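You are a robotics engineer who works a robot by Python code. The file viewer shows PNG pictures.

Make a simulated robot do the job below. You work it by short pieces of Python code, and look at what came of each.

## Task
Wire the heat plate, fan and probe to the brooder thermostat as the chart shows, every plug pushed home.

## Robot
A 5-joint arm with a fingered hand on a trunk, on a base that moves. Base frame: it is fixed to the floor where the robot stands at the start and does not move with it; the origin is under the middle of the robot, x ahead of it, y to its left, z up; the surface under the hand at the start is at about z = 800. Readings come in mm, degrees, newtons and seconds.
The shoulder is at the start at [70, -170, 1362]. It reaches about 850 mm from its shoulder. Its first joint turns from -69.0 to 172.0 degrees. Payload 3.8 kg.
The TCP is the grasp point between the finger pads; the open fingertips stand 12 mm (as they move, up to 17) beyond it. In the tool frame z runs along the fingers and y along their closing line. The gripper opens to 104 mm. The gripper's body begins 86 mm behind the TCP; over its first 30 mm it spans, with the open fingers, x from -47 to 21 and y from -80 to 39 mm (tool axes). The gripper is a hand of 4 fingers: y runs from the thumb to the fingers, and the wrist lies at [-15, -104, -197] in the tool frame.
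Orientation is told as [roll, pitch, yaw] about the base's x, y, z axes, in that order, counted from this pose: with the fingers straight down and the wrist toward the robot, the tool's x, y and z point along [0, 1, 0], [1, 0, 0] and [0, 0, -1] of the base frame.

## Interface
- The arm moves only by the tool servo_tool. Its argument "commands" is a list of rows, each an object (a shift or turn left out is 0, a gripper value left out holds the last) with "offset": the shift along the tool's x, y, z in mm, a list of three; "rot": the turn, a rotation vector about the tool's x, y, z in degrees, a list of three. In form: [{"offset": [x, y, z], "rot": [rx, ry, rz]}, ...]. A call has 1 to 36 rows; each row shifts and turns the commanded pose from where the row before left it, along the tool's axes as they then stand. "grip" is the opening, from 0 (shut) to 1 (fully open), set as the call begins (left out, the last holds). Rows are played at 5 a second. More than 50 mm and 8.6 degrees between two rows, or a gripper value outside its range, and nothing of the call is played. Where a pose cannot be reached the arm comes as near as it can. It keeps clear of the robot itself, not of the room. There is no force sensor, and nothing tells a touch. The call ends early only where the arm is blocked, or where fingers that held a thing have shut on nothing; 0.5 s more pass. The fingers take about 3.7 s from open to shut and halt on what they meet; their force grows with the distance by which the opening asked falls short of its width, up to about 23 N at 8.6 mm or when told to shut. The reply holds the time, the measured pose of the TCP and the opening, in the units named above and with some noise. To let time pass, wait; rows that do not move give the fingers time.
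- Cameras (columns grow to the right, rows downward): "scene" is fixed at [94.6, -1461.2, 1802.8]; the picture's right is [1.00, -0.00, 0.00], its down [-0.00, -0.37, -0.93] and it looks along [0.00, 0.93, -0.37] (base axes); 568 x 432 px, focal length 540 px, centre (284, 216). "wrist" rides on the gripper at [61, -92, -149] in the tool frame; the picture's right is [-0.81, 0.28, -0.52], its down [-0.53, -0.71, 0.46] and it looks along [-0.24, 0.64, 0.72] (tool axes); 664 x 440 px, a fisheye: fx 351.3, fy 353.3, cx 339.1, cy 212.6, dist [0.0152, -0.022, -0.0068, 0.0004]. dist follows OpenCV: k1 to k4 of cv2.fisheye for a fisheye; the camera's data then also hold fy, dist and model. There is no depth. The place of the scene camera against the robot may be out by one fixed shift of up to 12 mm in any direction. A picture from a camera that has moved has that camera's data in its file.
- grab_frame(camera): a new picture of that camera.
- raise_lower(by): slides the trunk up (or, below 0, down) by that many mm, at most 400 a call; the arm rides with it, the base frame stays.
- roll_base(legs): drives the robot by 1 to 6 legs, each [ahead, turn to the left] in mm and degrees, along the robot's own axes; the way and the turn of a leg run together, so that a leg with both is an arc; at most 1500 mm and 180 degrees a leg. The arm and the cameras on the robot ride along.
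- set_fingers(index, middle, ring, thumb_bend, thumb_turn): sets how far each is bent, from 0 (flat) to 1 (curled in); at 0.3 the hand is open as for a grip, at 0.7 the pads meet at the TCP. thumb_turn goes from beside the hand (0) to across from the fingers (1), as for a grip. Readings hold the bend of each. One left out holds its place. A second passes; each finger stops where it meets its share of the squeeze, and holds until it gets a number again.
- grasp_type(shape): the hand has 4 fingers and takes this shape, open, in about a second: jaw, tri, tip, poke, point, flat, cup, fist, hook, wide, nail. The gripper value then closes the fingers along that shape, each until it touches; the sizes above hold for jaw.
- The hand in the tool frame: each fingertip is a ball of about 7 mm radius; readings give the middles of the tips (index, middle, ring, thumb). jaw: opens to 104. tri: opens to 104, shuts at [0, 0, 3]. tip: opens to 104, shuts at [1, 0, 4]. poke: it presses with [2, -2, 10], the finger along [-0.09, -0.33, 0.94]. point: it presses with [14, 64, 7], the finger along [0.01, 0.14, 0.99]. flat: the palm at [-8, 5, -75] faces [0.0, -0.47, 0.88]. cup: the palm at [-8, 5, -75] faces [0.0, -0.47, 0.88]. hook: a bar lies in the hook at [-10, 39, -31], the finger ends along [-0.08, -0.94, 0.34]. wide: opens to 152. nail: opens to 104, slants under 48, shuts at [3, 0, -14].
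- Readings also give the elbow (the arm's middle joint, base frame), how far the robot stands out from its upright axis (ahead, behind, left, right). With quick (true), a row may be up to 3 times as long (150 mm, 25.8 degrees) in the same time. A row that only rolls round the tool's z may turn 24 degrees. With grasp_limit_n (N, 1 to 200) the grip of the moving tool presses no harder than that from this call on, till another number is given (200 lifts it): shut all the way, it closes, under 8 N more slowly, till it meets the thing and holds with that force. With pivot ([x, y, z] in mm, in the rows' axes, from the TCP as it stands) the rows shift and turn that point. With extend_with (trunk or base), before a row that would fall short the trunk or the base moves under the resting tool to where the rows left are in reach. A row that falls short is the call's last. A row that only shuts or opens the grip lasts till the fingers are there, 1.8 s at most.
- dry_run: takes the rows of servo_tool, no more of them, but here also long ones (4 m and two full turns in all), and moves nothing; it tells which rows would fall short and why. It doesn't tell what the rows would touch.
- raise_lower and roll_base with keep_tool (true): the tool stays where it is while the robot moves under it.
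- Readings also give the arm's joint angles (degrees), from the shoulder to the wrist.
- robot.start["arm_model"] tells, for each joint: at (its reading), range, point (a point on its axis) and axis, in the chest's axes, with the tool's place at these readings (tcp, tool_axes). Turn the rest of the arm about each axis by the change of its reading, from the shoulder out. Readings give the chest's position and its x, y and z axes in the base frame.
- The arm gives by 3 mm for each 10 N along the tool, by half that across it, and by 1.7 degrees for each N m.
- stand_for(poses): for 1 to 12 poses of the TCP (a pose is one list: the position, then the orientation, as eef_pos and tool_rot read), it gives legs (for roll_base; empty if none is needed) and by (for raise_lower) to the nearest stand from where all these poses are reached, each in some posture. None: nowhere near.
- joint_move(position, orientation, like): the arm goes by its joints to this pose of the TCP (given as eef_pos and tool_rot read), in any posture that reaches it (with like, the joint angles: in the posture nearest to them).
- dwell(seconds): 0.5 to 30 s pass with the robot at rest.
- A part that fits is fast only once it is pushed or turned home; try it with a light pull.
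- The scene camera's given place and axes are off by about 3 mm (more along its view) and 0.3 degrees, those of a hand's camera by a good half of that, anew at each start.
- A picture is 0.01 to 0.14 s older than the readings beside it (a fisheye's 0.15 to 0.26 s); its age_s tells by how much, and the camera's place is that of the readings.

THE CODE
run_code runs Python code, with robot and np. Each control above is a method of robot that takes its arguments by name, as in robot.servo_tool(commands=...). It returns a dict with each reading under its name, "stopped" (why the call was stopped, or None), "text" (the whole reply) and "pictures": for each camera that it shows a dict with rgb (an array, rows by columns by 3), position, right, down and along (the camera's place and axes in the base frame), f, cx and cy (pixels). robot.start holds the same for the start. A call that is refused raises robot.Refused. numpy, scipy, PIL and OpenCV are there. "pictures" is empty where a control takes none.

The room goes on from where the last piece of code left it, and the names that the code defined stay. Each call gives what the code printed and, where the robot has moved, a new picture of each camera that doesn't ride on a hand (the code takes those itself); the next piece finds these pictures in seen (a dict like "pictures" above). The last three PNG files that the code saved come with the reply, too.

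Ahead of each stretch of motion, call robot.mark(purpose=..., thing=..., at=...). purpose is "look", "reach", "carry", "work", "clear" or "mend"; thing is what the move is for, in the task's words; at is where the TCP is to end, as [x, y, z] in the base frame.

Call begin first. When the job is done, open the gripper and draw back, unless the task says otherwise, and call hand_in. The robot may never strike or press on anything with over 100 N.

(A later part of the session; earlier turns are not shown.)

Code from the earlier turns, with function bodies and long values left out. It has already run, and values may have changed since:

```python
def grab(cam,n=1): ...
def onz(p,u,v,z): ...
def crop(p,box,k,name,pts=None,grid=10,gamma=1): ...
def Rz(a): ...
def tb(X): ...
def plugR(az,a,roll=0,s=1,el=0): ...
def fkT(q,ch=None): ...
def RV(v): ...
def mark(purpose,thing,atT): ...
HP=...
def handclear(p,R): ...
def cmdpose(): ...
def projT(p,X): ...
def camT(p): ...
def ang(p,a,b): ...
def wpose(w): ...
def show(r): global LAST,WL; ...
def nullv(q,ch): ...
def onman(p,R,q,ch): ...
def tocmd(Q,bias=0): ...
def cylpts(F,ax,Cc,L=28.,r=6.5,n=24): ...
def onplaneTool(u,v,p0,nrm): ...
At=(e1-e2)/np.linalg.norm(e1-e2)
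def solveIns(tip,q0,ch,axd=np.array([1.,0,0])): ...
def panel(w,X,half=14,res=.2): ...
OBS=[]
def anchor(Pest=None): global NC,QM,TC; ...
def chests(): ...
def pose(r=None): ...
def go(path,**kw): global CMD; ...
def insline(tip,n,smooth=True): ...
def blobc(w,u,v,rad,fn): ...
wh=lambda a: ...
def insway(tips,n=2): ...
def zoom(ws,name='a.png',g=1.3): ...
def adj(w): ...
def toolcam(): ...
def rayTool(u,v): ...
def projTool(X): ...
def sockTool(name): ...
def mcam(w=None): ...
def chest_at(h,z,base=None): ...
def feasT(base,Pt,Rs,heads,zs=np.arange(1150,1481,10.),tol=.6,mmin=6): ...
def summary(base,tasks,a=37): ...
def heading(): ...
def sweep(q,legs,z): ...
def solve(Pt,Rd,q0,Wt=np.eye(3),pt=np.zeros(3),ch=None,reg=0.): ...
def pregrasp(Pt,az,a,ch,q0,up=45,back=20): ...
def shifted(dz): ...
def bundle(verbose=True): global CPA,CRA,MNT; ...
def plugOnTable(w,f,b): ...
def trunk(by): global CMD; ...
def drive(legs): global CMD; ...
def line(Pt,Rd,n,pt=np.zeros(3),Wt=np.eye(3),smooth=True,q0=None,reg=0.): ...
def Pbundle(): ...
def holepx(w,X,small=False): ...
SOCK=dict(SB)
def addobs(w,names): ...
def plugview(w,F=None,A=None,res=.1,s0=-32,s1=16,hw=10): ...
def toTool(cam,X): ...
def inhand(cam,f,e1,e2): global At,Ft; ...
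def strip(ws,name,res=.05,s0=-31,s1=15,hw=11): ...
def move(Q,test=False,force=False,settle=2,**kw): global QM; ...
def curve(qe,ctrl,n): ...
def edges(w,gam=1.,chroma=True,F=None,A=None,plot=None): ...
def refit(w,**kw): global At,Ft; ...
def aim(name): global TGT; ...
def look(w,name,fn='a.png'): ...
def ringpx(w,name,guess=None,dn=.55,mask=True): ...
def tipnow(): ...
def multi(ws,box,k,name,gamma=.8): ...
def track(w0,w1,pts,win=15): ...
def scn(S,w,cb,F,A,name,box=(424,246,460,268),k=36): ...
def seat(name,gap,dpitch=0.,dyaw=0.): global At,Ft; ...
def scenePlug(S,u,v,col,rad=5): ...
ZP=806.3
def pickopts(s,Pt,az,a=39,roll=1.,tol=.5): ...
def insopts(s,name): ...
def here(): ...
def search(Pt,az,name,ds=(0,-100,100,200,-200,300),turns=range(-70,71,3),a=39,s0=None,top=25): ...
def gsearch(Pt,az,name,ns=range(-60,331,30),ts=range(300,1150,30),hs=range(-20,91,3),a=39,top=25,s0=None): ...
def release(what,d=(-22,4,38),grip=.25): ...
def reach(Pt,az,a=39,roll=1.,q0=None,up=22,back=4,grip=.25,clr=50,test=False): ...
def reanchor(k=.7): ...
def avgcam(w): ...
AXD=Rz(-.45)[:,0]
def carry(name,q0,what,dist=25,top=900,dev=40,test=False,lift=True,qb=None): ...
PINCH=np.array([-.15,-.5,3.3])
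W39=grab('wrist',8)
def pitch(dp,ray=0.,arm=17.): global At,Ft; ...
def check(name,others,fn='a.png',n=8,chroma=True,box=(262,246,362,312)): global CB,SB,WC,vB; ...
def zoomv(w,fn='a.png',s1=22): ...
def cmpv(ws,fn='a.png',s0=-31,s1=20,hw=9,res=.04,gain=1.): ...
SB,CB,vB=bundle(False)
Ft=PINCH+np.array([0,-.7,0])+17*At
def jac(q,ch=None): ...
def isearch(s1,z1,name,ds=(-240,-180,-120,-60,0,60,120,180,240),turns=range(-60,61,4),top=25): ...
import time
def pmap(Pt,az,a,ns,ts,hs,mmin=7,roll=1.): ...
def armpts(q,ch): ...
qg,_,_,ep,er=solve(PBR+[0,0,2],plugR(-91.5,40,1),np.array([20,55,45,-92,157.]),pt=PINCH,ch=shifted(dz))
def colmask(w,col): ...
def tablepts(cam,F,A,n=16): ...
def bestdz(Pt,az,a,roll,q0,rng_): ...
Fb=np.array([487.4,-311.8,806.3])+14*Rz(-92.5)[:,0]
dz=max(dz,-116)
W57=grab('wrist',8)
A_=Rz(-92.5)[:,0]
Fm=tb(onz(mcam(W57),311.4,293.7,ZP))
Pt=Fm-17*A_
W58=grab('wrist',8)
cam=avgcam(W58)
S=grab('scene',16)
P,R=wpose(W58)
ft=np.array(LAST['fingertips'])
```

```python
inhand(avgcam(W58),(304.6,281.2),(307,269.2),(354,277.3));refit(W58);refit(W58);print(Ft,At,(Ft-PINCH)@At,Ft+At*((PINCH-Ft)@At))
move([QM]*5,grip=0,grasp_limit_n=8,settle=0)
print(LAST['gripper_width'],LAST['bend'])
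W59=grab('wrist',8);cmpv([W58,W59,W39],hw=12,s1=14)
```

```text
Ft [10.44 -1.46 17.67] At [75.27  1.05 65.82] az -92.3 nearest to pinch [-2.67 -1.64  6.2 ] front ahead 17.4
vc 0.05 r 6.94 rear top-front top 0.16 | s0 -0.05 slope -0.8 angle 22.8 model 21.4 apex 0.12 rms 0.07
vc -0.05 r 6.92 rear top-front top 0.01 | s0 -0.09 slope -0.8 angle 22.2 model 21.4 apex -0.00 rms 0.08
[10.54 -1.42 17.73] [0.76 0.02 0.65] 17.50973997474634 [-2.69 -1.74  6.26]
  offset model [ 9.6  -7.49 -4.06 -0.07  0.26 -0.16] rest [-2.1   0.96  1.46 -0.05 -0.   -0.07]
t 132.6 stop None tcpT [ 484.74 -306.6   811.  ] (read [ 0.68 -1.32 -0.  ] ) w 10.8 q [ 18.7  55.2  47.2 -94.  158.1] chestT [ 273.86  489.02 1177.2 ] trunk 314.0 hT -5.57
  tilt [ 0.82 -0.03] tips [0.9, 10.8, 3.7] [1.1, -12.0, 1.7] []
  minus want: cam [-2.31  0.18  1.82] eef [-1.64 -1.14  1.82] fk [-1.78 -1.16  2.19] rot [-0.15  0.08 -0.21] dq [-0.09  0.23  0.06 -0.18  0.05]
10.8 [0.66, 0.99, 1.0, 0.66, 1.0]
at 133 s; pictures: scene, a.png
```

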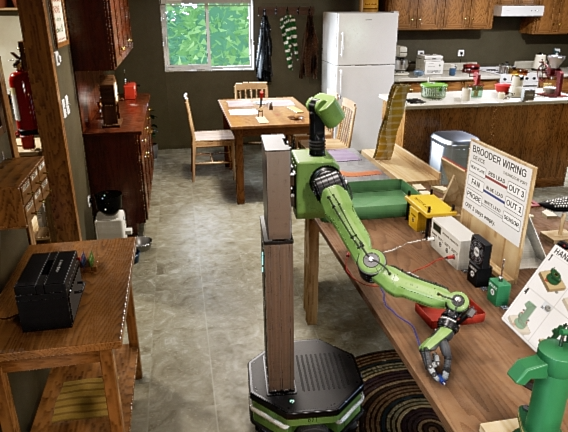

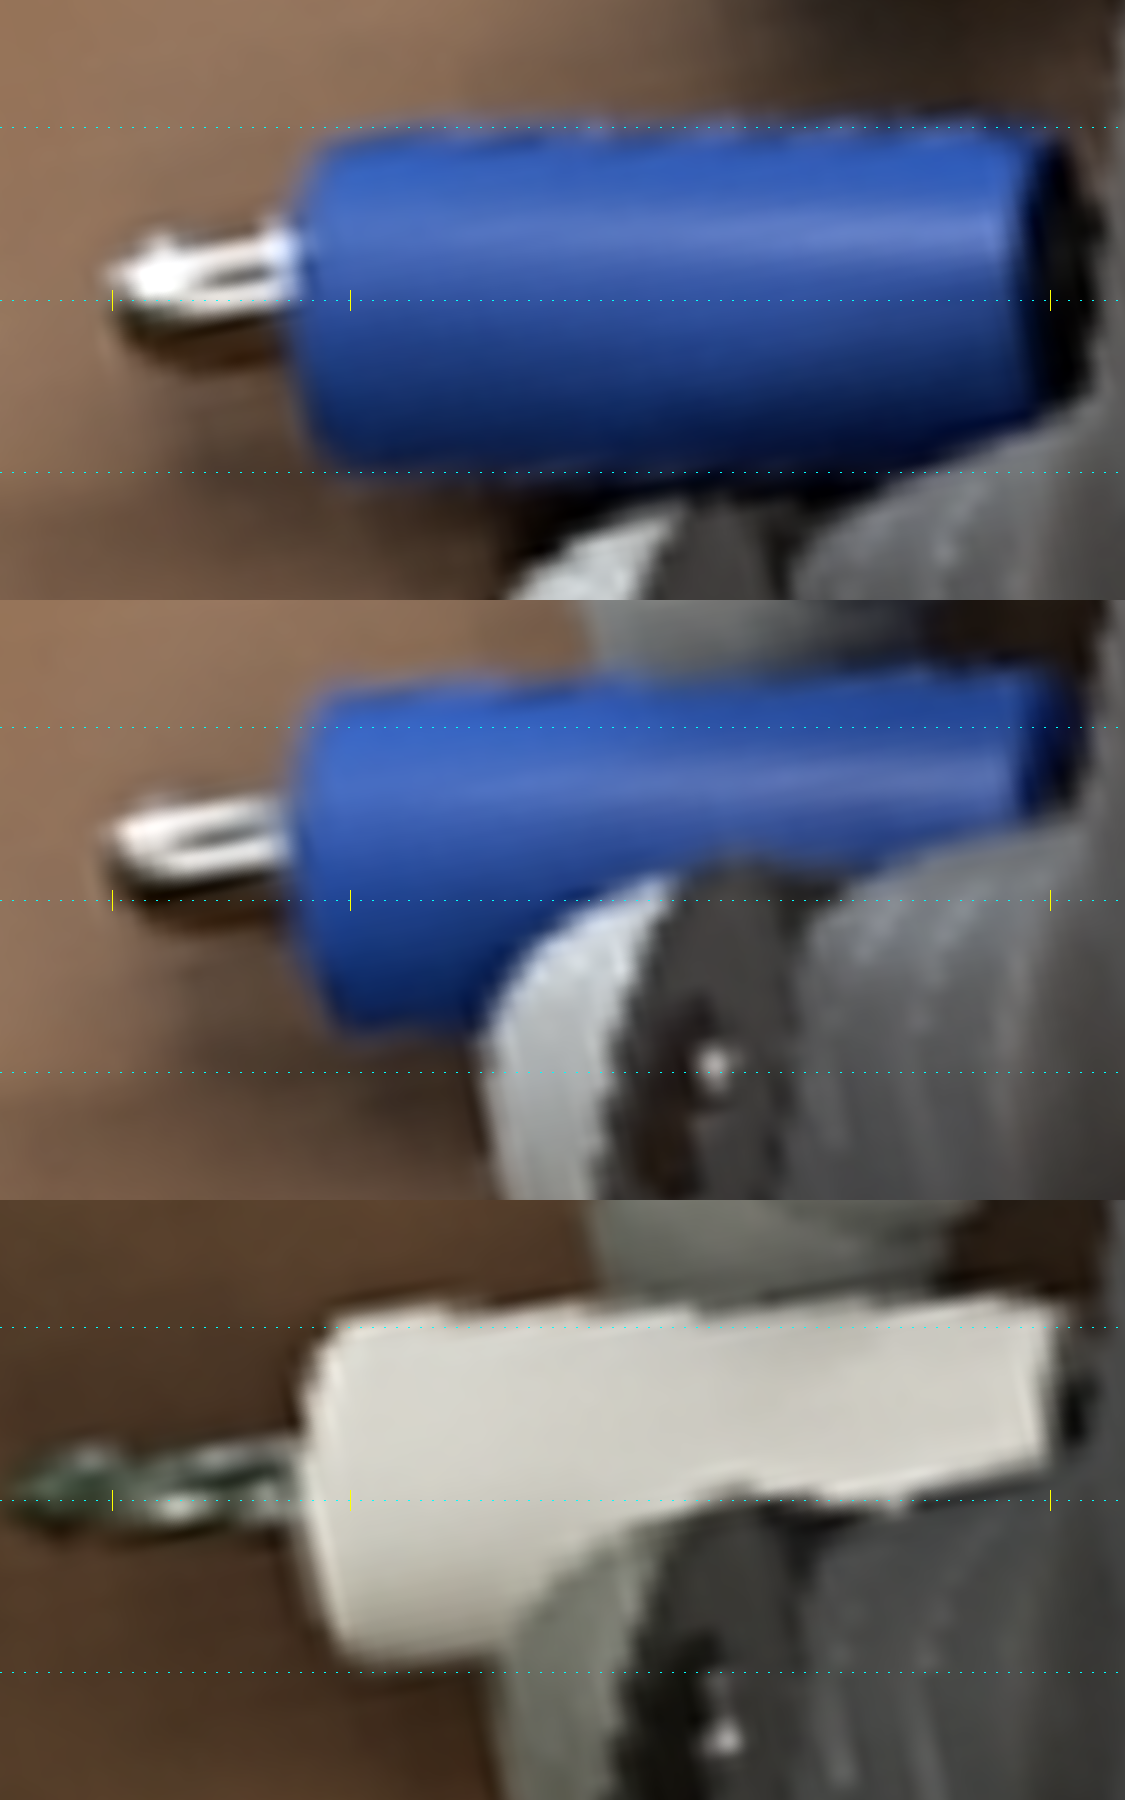

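```python
Ft=Ft+np.array([0,1.9,0]);refit(W59);refit(W59);print(Ft,At);F59,A59=Ft.copy(),At.copy()
for dz in (80,110,140):
    q,ro,cs=solveIns(SB['fan']-22*AXD,[10,17,100,-80,110],shifted(dz));print(dz,q,ro,armpts(q,shifted(dz))[2])
q=solveIns(SB['fan']-22*AXD,[10,17,100,-80,110],shifted(110))[0]
mark('carry','blue lead plug to the fan',fkT(q,shifted(110))[0])
trunk(110)
print(LAST['gripper_width'],LAST['fingertips'])
W60=grab('wrist',8);cmpv([W59,W60],hw=12,s1=14);edges(W60)
```

```text
vc -0.12 r 6.97 rear top-front top -0.50 | s0 0.33 slope -0.9 angle 20.4 model 21.3 apex 0.23 rms 0.06
vc -0.04 r 6.91 rear top-front top 0.06 | s0 0.04 slope 0.1 angle 20.9 model 21.4 apex -0.00 rms 0.07
[10.73  0.52 17.86] [ 0.75 -0.    0.66]
80 [  6.78  13.11 106.53 -80.44 109.71] 27.63094013775196 [391.28 228.78 933.17]
110 [  5.54  12.56 101.91 -74.7  110.09] 28.365772208460974 [384.3  232.67 960.95]
140 [  4.82  11.97  96.76 -68.93 110.33] 29.074153585808855 [380.2  236.52 989.39]
t 134.2 stop None tcpT [ 484.45 -306.5   919.35] (read [ 0.37 -0.28 -0.05] ) w 8.9 q [ 18.8  55.1  47.1 -93.9 158.1] chestT [ 273.94  489.41 1285.2 ] trunk 204.0 hT -5.57
8.9 [[1.1, 12.4, 4.4], [-8.4, -2.9, -55.3], [-24.6, -5.2, -62.9], [1.1, -13.1, 3.3]]
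vc 0.44 r 6.89 rear top-front top 0.56 | s0 -0.08 slope 1.3 angle 18.1 model 21.4 apex -0.45 rms 0.05
at 135 s; pictures: scene, a.png
```

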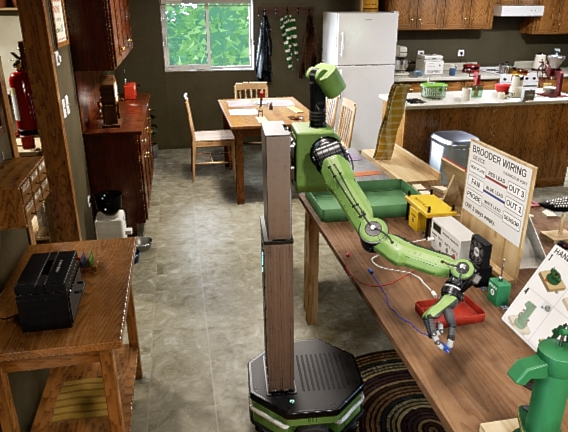

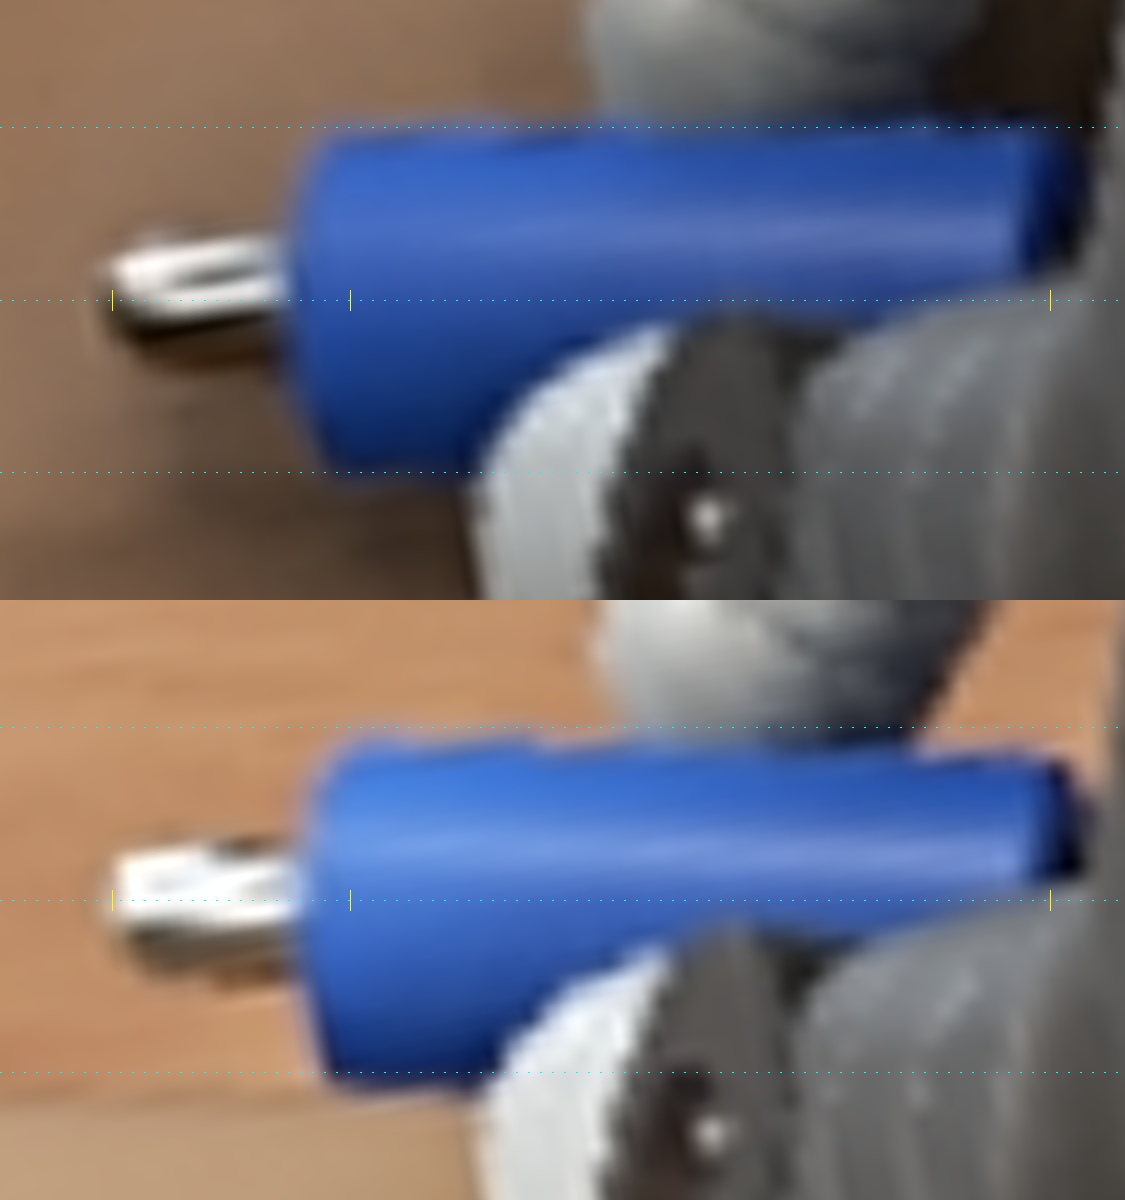

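```python
refit(W60);pitch(2.8,0.);edges(W60);print(Ft,At)
carry('fan',[5,12,102,-75,110],'blue lead plug to the fan',dist=22,top=935,lift=False,test=True)
```

```text
vc 0.44 r 6.89 rear top-front top 0.56 | s0 -0.08 slope 1.3 angle 18.1 model 21.4 apex -0.45 rms 0.05
vc 0.04 r 6.88 rear top-front top -0.05 | s0 0.26 slope 0.3 angle 18.6 model 18.4 apex 0.27 rms 0.06
[10.49 -0.11 17.02] [ 0.78 -0.    0.62]
pre [  7.33  12.49 101.15 -78.01 107.2 ] 27.259681039563944 6.048425788055896e-26 home (array([ 13.68,  11.04,  92.89, -76.12, 106.01]), np.float64(28.332087796326093))
[[491.0, -300.0, 923.0, 106.0, 117.0], [524.0, -266.0, 937.0, 120.0, 132.0], [565.0, -225.0, 946.0, 131.0, 139.0], [605.0, -183.0, 946.0, 129.0, 138.0], [643.0, -138.0, 941.0, 110.0, 132.0], [676.0, -90.0, 934.0, 89.0, 98.0], [704.0, -40.0, 926.0, 79.0, 83.0], [730.0, 13.0, 917.0, 70.0, 74.0], [753.0, 66.0, 906.0, 57.0, 64.0], [775.0, 118.0, 891.0, 49.0, 62.0], [797.0, 166.0, 866.0, 41.0, 31.0], [805.0, 185.0, 850.0, 24.0, 23.0]]
  offset model [10.48 -8.23 -4.43 -0.07  0.28 -0.17] rest [-0.71  1.54  2.27 -0.02 -0.09  0.06]
DRY: every row is in reach
at 135 s; pictures: scene
```

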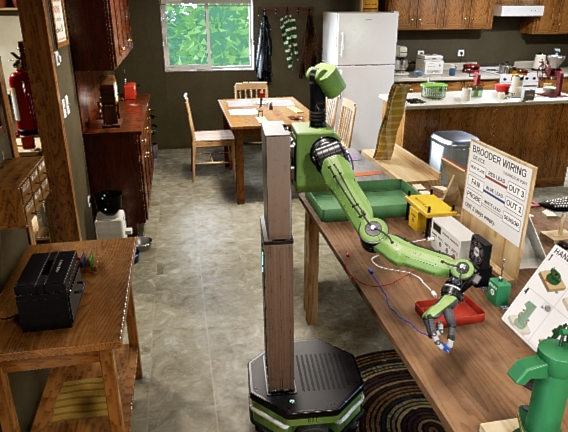

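```python
carry('fan',[5,12,102,-75,110],'blue lead plug to the fan',dist=22,top=935,lift=False)
print(LAST['gripper_width'],LAST['bend'])
W61=grab('wrist',12)
cmpv([W60,W61],hw=13,s1=40,res=.06)
crop(W61,(0,0,664,440),2,'b.png',grid=50)
S=grab('scene',12);crop(S,(320,200,520,400),5,'c.png')
```

```text
pre [  7.33  12.49 101.15 -78.01 107.2 ] 27.259681039563944 6.048425788055896e-26 home (array([ 13.68,  11.04,  92.89, -76.12, 106.01]), np.float64(28.332087796326093))
[[491.0, -300.0, 923.0, 106.0, 117.0], [524.0, -266.0, 937.0, 120.0, 132.0], [565.0, -225.0, 946.0, 131.0, 139.0], [605.0, -183.0, 946.0, 129.0, 138.0], [643.0, -138.0, 941.0, 110.0, 132.0], [676.0, -90.0, 934.0, 89.0, 98.0], [704.0, -40.0, 926.0, 79.0, 83.0], [730.0, 13.0, 917.0, 70.0, 74.0], [753.0, 66.0, 906.0, 57.0, 64.0], [775.0, 118.0, 891.0, 49.0, 62.0], [797.0, 166.0, 866.0, 41.0, 31.0], [805.0, 185.0, 850.0, 24.0, 23.0]]
  offset model [10.48 -8.23 -4.43 -0.07  0.28 -0.17] rest [-0.71  1.54  2.27 -0.02 -0.09  0.06]
t 139.0 stop stopped in row 21: the held thing left the tool; the commanded pose is now the measured one tcpT [791.11 157.76 870.65] (read [-0.02  1.   -0.85] ) w 0.0 q [  9.   15.4 104.2 -88.1 114.7] chestT [ 273.    488.27 1285.8 ] trunk 205.0 hT -5.57
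  tilt [ 0.79 -0.02] tips [1.2, 4.4, 3.7] [-0.7, -6.0, 2.7] ['stopped in row 21: the held thing left the tool; the commanded pose is now the measured one']
  minus want: cam [-14.08 -26.8   20.34] eef [-14.1 -25.8  19.5] fk [-14.21 -26.3   20.1 ] rot [ 1.35  3.21 -8.5 ] dq [  1.67   2.91   3.05 -10.09   7.5 ]
0.0 [0.7, 0.93, 0.95, 0.7, 1.0]
at 139 s; pictures: scene, a.png, b.png, c.png
```

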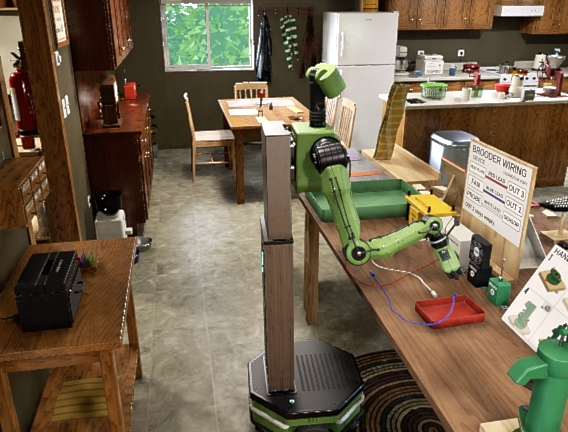

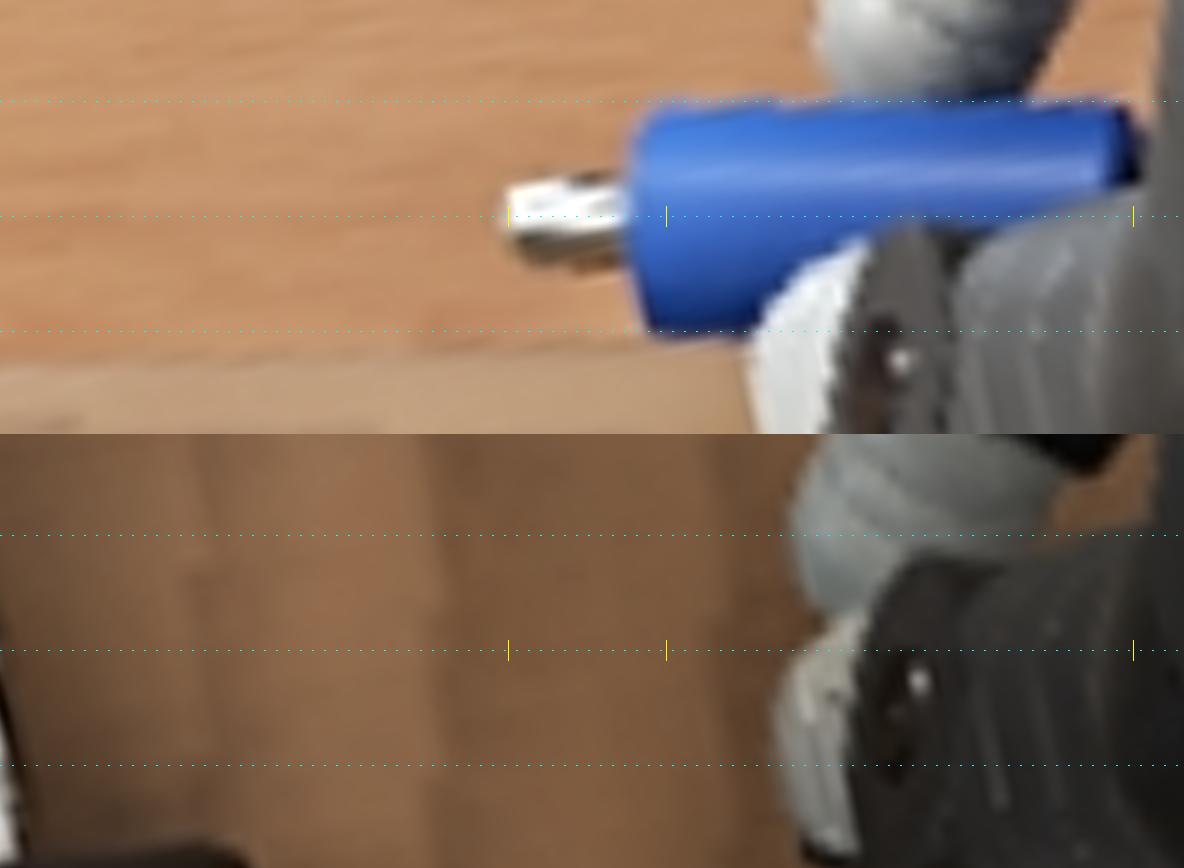

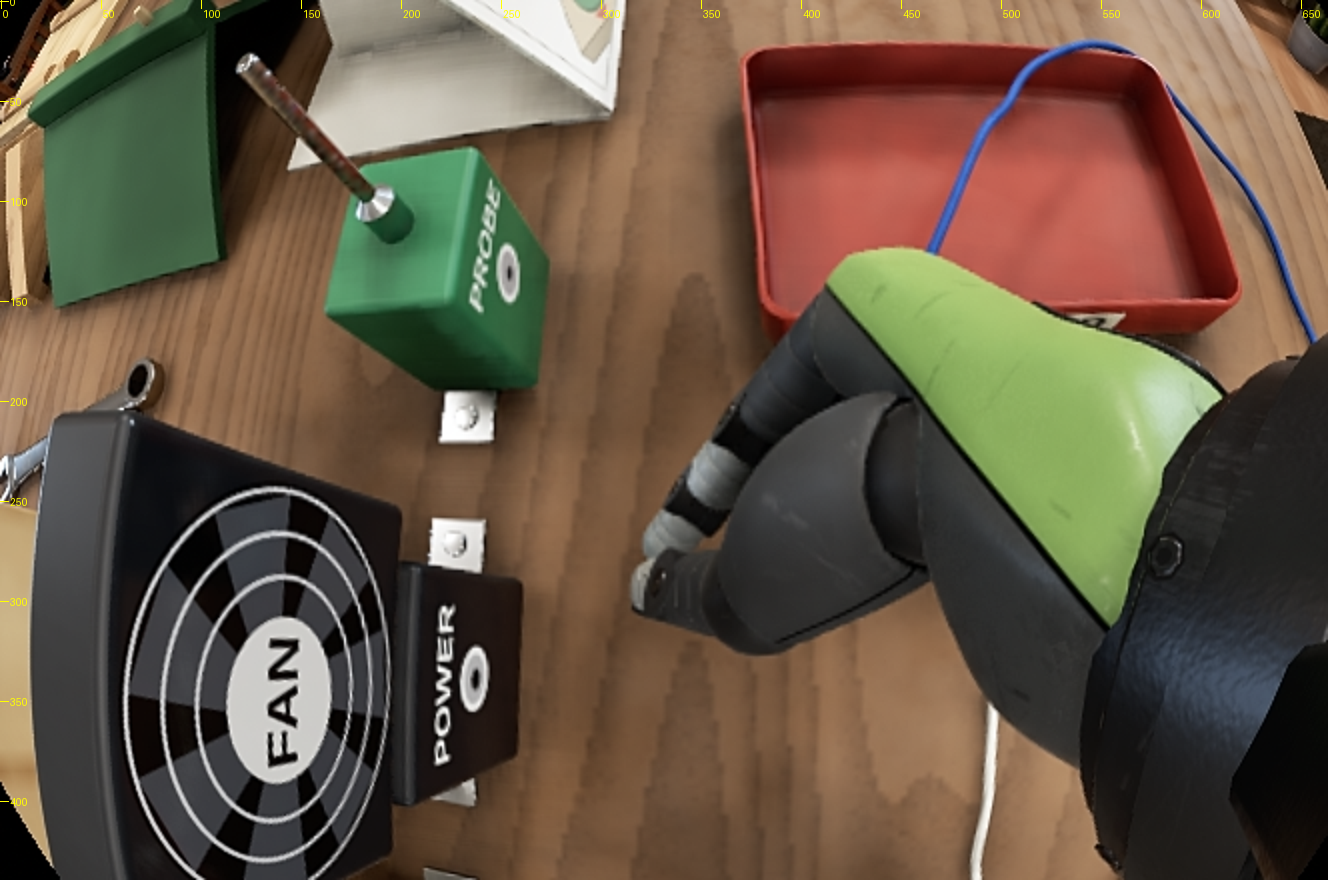

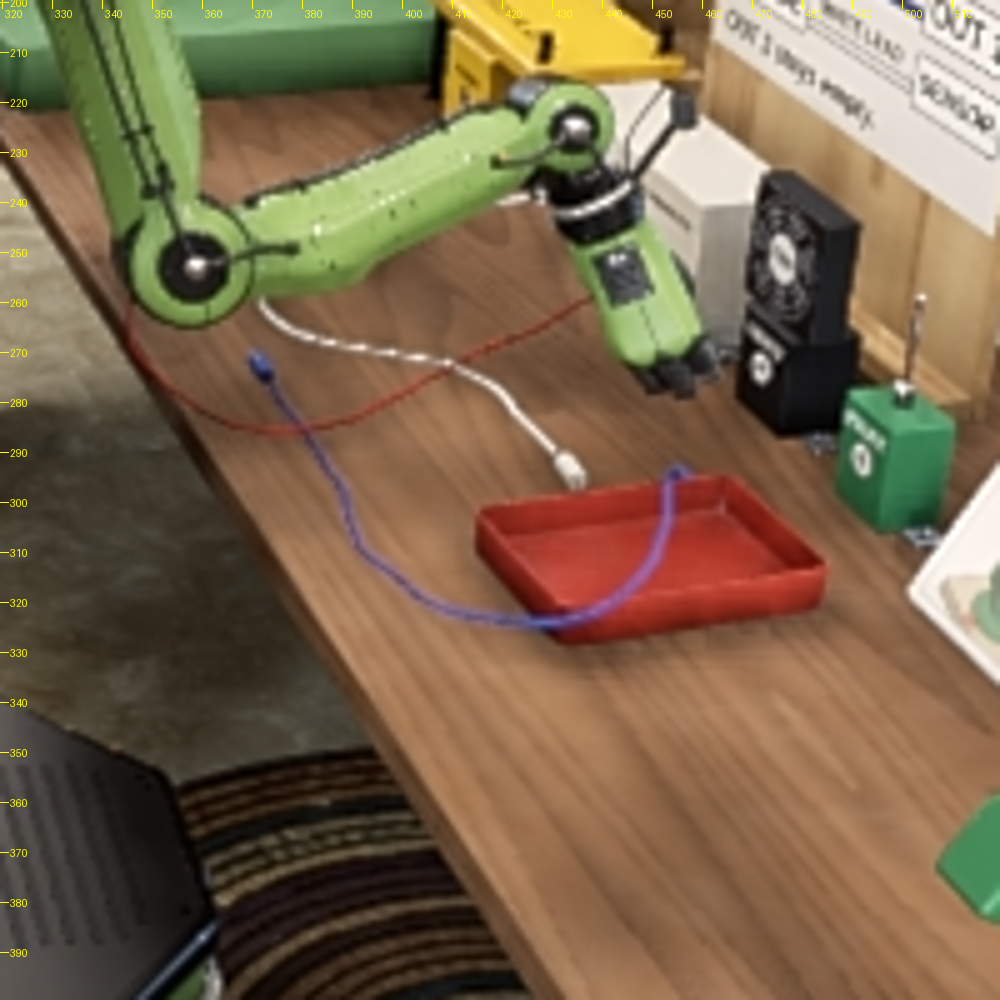

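```python
CMD=cmdpose();anchor()
cam=avgcam(W61)
for u,v in ((466,125),(478,95),(492,62),(510,40),(545,22),(585,47),(625,100),(655,168)):
    print((u,v),[tb(onz(cam,u,v,z)).round(0).tolist() for z in (803,833,845)])
for u,v in ((457,294),(454,293.5),(452.5,300),(451,310),(445,318),(432,324),(410,323),(392,310),(372,272.5)):
    print((u,v),[tb(onz(S,u,v,z)).round(0).tolist() for z in (803,833,845)])
crop(S,(425,280,475,315),20,'a.png',grid=5)
addobs(W61,['probe']);print(projT(adj(W61),SB['probe']),projT(adj(W61),SB['fan']))
crop(W61,(215,310,265,370),14,'b.png',grid=5,pts=[holepx(W61,SOCK['fan'],False)])
```

```text
(466, 125) [[705.0, 33.0, 803.0], [712.0, 50.0, 833.0], [714.0, 56.0, 845.0]]
(478, 95) [[692.0, 4.0, 803.0], [700.0, 24.0, 833.0], [703.0, 32.0, 845.0]]
(492, 62) [[673.0, -33.0, 803.0], [684.0, -8.0, 833.0], [688.0, 2.0, 845.0]]
(510, 40) [[650.0, -62.0, 803.0], [663.0, -34.0, 833.0], [668.0, -23.0, 845.0]]
(545, 22) [[603.0, -94.0, 803.0], [622.0, -62.0, 833.0], [629.0, -50.0, 845.0]]
(585, 47) [[563.0, -67.0, 803.0], [587.0, -38.0, 833.0], [596.0, -27.0, 845.0]]
(625, 100) [[533.0, -7.0, 803.0], [561.0, 14.0, 833.0], [572.0, 23.0, 845.0]]
(655, 168) [[516.0, 62.0, 803.0], [545.0, 75.0, 833.0], [557.0, 80.0, 845.0]]
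(457, 294) [[767.0, 118.0, 803.0], [738.0, 71.0, 833.0], [727.0, 52.0, 845.0]]
(454, 293.5) [[758.0, 123.0, 803.0], [730.0, 76.0, 833.0], [718.0, 57.0, 845.0]]
(452.5, 300) [[731.0, 82.0, 803.0], [703.0, 36.0, 833.0], [692.0, 18.0, 845.0]]
(451, 310) [[693.0, 21.0, 803.0], [666.0, -23.0, 833.0], [656.0, -41.0, 845.0]]
(445, 318) [[649.0, -22.0, 803.0], [623.0, -65.0, 833.0], [613.0, -82.0, 845.0]]
(432, 324) [[589.0, -47.0, 803.0], [566.0, -89.0, 833.0], [556.0, -106.0, 845.0]]
(410, 323) [[520.0, -27.0, 803.0], [499.0, -70.0, 833.0], [490.0, -87.0, 845.0]]
(392, 310) [[492.0, 62.0, 803.0], [472.0, 16.0, 833.0], [463.0, -2.0, 845.0]]
(372, 272.5) [[520.0, 339.0, 803.0], [499.0, 285.0, 833.0], [490.0, 264.0, 845.0]]
{'probe': [259.3, 128.1]}
[264.51 120.65] [241.39 322.58]
at 139 s; pictures: scene, a.png, b.png
```

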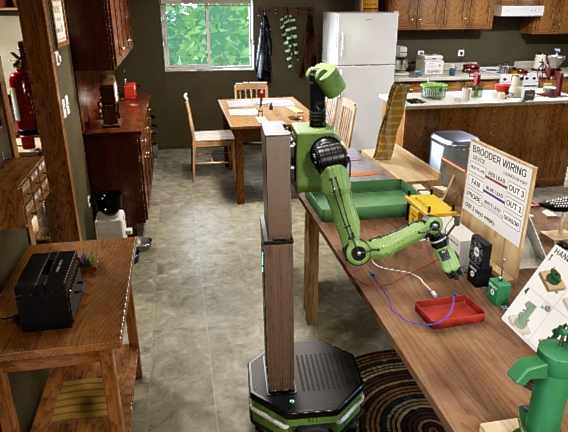

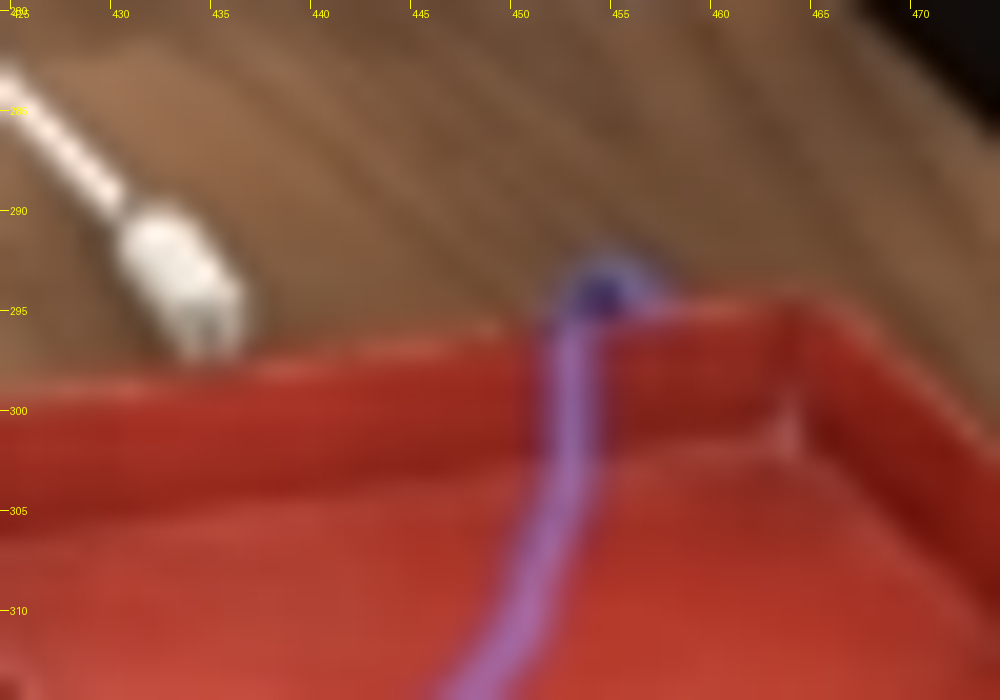

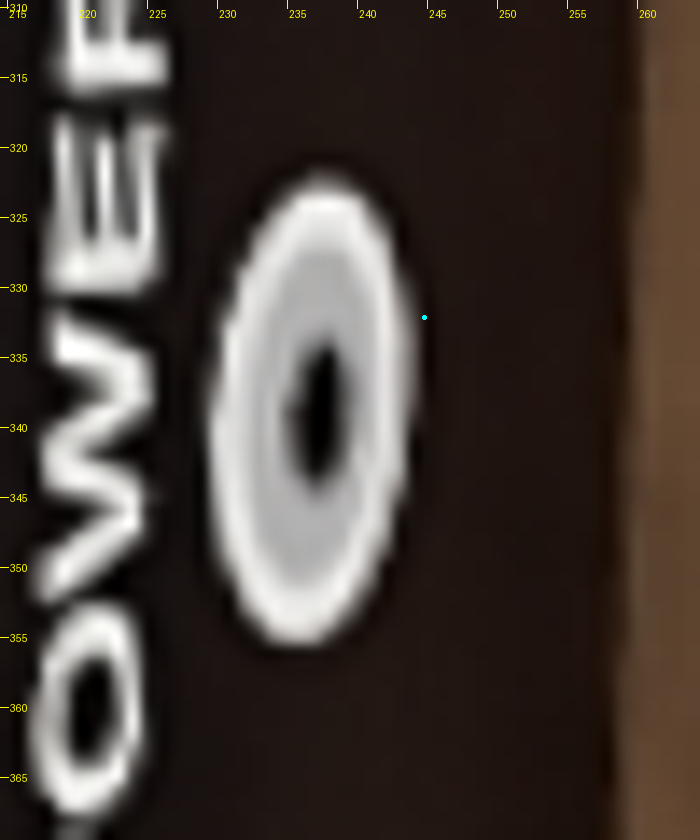

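```python
OBS.pop()
time.sleep(.6)
W62=grab('wrist',8);print(W62.get('age_s'),wpose(W62)[0],wpose(W61)[0],pose()[0])
crop(W62,(0,0,664,440),2,'b.png',grid=50,pts=projT(adj(W62),np.array([SB['probe'],SB['fan']])))
S=grab('scene',12);crop(S,(400,270,500,335),10,'a.png',grid=5)
```

```text
0.207 [791.11 157.76 870.65] [791.11 157.76 870.65] [791.1  158.27 870.22]
at 139 s; pictures: b.png, a.png
```

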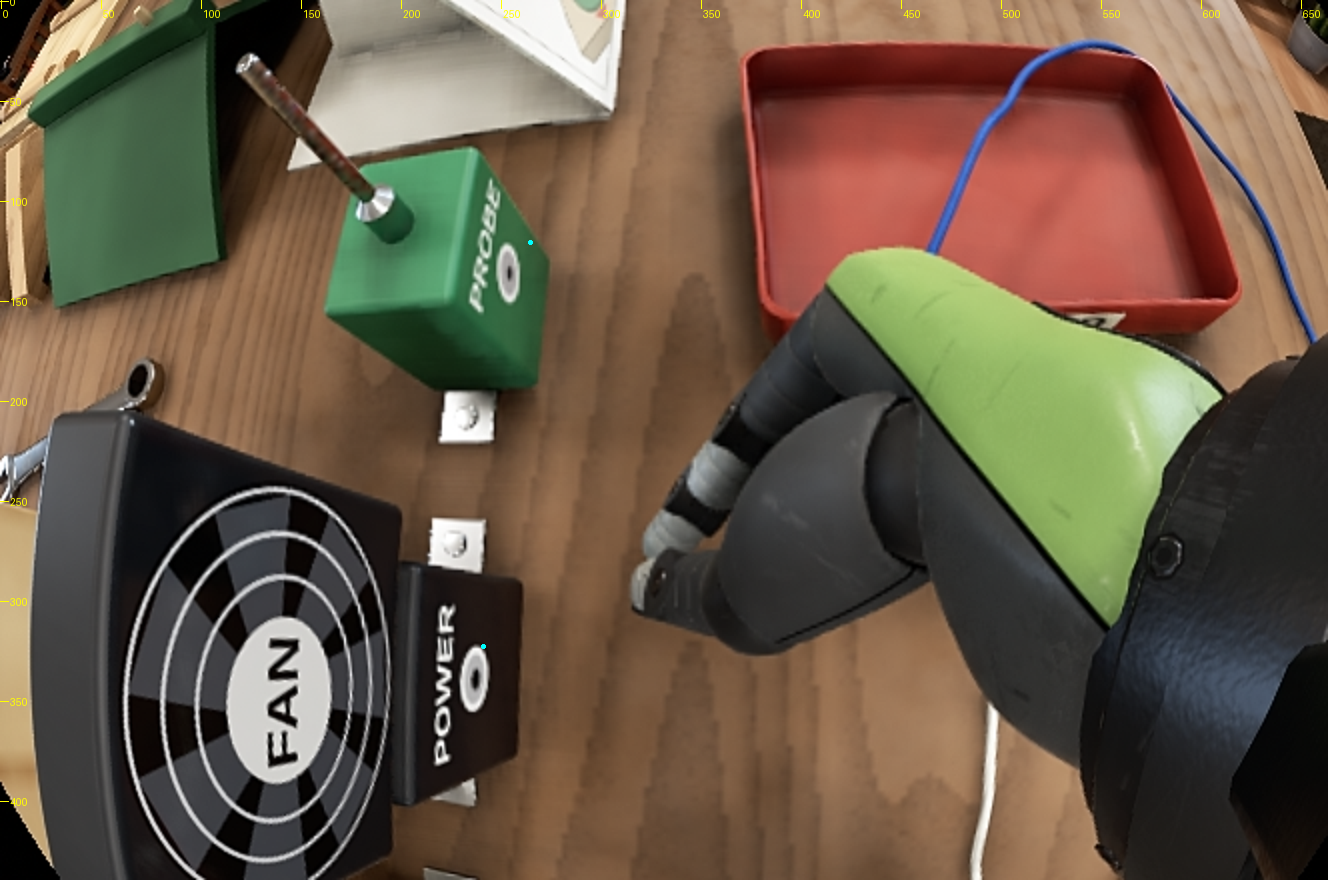

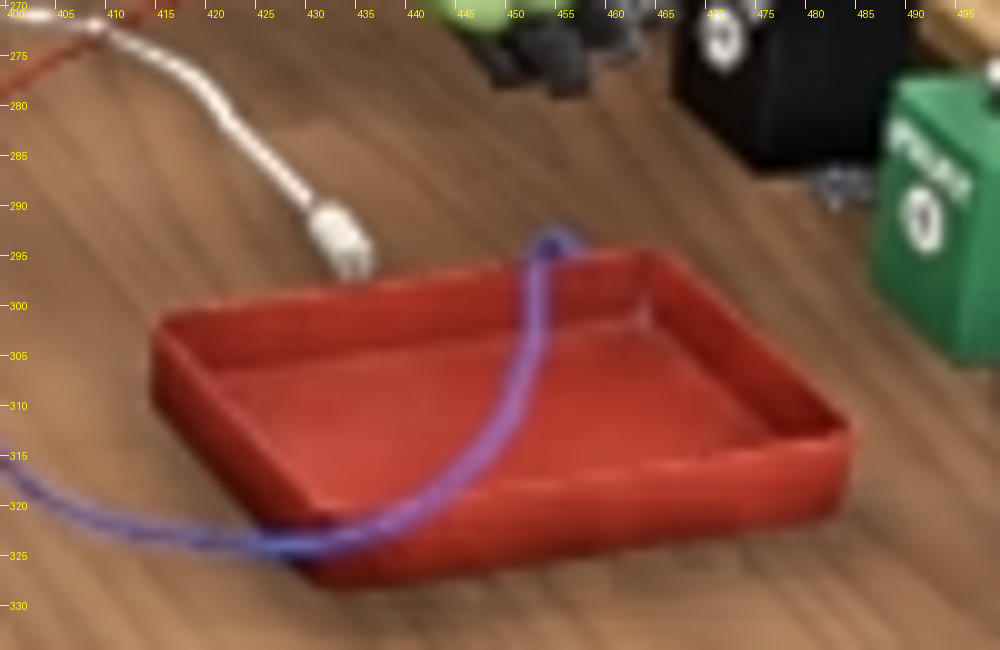

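```python
PB2=np.array([738,85,820.])
for az in (50,65,80,90):
    for a in (0,10,20):
        print(az,a,end=' ');bestdz(PB2,az,a,0,[10,20,90,-60,40],range(-140,200,10))
```

```text
50 0 (np.float64(0.08348220748293708), 50, array([  3.76,  22.22,  90.12, -64.56,  38.7 ]), array([-0.07, -0.  , -0.04]))
50 10 (np.float64(2.5025558717535246), 190, array([  9.01,  17.25,  52.86, -27.19,  41.03]), array([-2.1 , -0.11, -1.36]))
50 20 (np.float64(8.235429263949168), 190, array([  6.52,  17.76,  52.29, -18.43,  48.45]), array([-6.42, -0.85, -5.09]))
65 0 (np.float64(3.558923571496069), 190, array([ 10.38,  16.49,  52.66, -28.91,  22.31]), array([-3.02, -0.08, -1.88]))
65 10 (np.float64(10.924352025858996), 190, array([  8.31,  17.  ,  53.21, -23.77,  29.37]), array([-8.89, -0.72, -6.3 ]))
65 20 (np.float64(17.693447718454827), 190, array([  6.3 ,  17.52,  52.41, -16.15,  37.3 ]), array([-13.45,  -2.01, -11.31]))
80 0 (np.float64(11.727176621793532), 190, array([  9.59,  16.06,  53.24, -26.11,  10.32]), array([-9.72, -0.48, -6.54]))
80 10 (np.float64(19.694626405606613), 190, array([  8.3 ,  16.53,  53.48, -22.82,  17.24]), array([-15.87,  -1.35, -11.58]))
80 20 (np.float64(27.29302234430156), 190, array([  6.66,  17.07,  53.03, -17.09,  25.27]), array([-20.87,  -2.91, -17.35]))
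90 0 (np.float64(17.35176788809838), 190, array([  9.52,  15.68,  53.4 , -25.52,   2.05]), array([-14.3 ,  -0.74,  -9.81]))
90 10 (np.float64(25.546419598790575), 190, array([  8.83,  16.07,  53.54, -23.93,   8.5 ]), array([-20.77,  -1.46, -14.81]))
90 20 (np.float64(33.55414492321258), 190, array([  7.51,  16.58,  53.52, -20.07,  16.12]), array([-26.35,  -2.91, -20.57]))
at 139 s; pictures: none, as the robot has not moved
```

```python
mark('mend','blue lead plug',PB2)
move(line(PB2+[-6,-2,72],plugR(50,0,0),9,pt=PINCH),grip=.24)
W63=grab('wrist',12);u=projT(adj(W63),PB2);print(u)
crop(W63,(0,0,664,440),2,'b.png',grid=50,pts=u)
crop(W63,(u[0]-60,u[1]-55,u[0]+60,u[1]+45),10,'a.png',grid=5)
```

```text
end q [  6.69  27.12 110.21 -87.95  39.27] pos err [ 0.  0. -0.] rot err [-4.52  0.28 -2.37]
  offset model [ 0.88  2.68 -0.58 -0.11  0.01 -0.06] rest [ 0.58  0.41  0.63 -0.01  0.16  0.02]
Traceback (most recent call last):
  File "code133", line 2, in <module>
    move(line(PB2+[-6,-2,72],plugR(50,0,0),9,pt=PINCH),grip=.24)
    ~~~~^^^^^^^^^^^^^^^^^^^^^^^^^^^^^^^^^^^^^^^^^^^^^^^^^^^^^^^^
  File "code59", line 7, in move
    r=go(path+[path[-1]]*min(settle,36-len(path)),**kw);QM=np.array(Q[-1]);P,R=wpose(WL)
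  File "code34", line 16, in go
    r=robot.servo_tool(commands=rows_from(path,CMD),**kw);CMD=path[-1];show(r)
Refused: row 3 steps farther than a row can; nothing moved
at 139 s; pictures: scene
```

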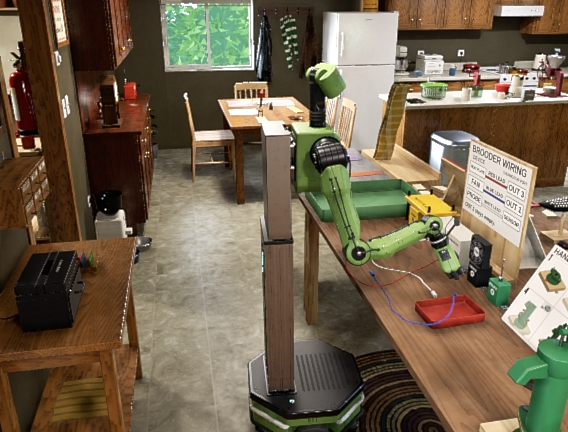

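```python
Q=line(PB2+[-6,-2,72],plugR(50,0,0),13,pt=PINCH);print([handclear(*fkT(q,TC)).min().round(0) for q in Q])
move(Q,grip=.24)
W63=grab('wrist',12);u=projT(adj(W63),PB2);print(u)
crop(W63,(0,0,664,440),2,'b.png',grid=50,pts=u)
crop(W63,(u[0]-60,u[1]-55,u[0]+60,u[1]+45),10,'a.png',grid=5)
```

```text
end q [  6.69  27.12 110.21 -87.95  39.27] pos err [ 0.  0. -0.] rot err [-4.52  0.28 -2.37]
[np.float64(49.0), np.float64(51.0), np.float64(46.0), np.float64(43.0), np.float64(43.0), np.float64(46.0), np.float64(51.0), np.float64(53.0), np.float64(51.0), np.float64(50.0), np.float64(49.0), np.float64(49.0), np.float64(50.0)]
  offset model [ 0.88  2.68 -0.58 -0.11  0.01 -0.06] rest [ 0.58  0.41  0.63 -0.01  0.16  0.02]
t 143.0 stop None tcpT [732.45  85.43 894.3 ] (read [ 1.08  1.39 -0.6 ] ) w 24.1 q [  6.4  26.9 110.5 -87.9  39.3] chestT [ 272.8  487.8 1285.8] trunk 205.0 hT -5.57
  tilt [0.8  0.01] tips [-0.4, 18.5, 4.0] [0.0, -20.1, 3.1] []
  minus want: cam [-0.04  2.4  -1.01] eef [ 1.04  3.79 -1.6 ] fk [-0.95  2.63 -1.18] rot [ 0.27 -0.1   0.14] dq [-0.29 -0.22  0.29  0.05  0.03]
[273.23 304.54]
at 143 s; pictures: scene, b.png, a.png
```

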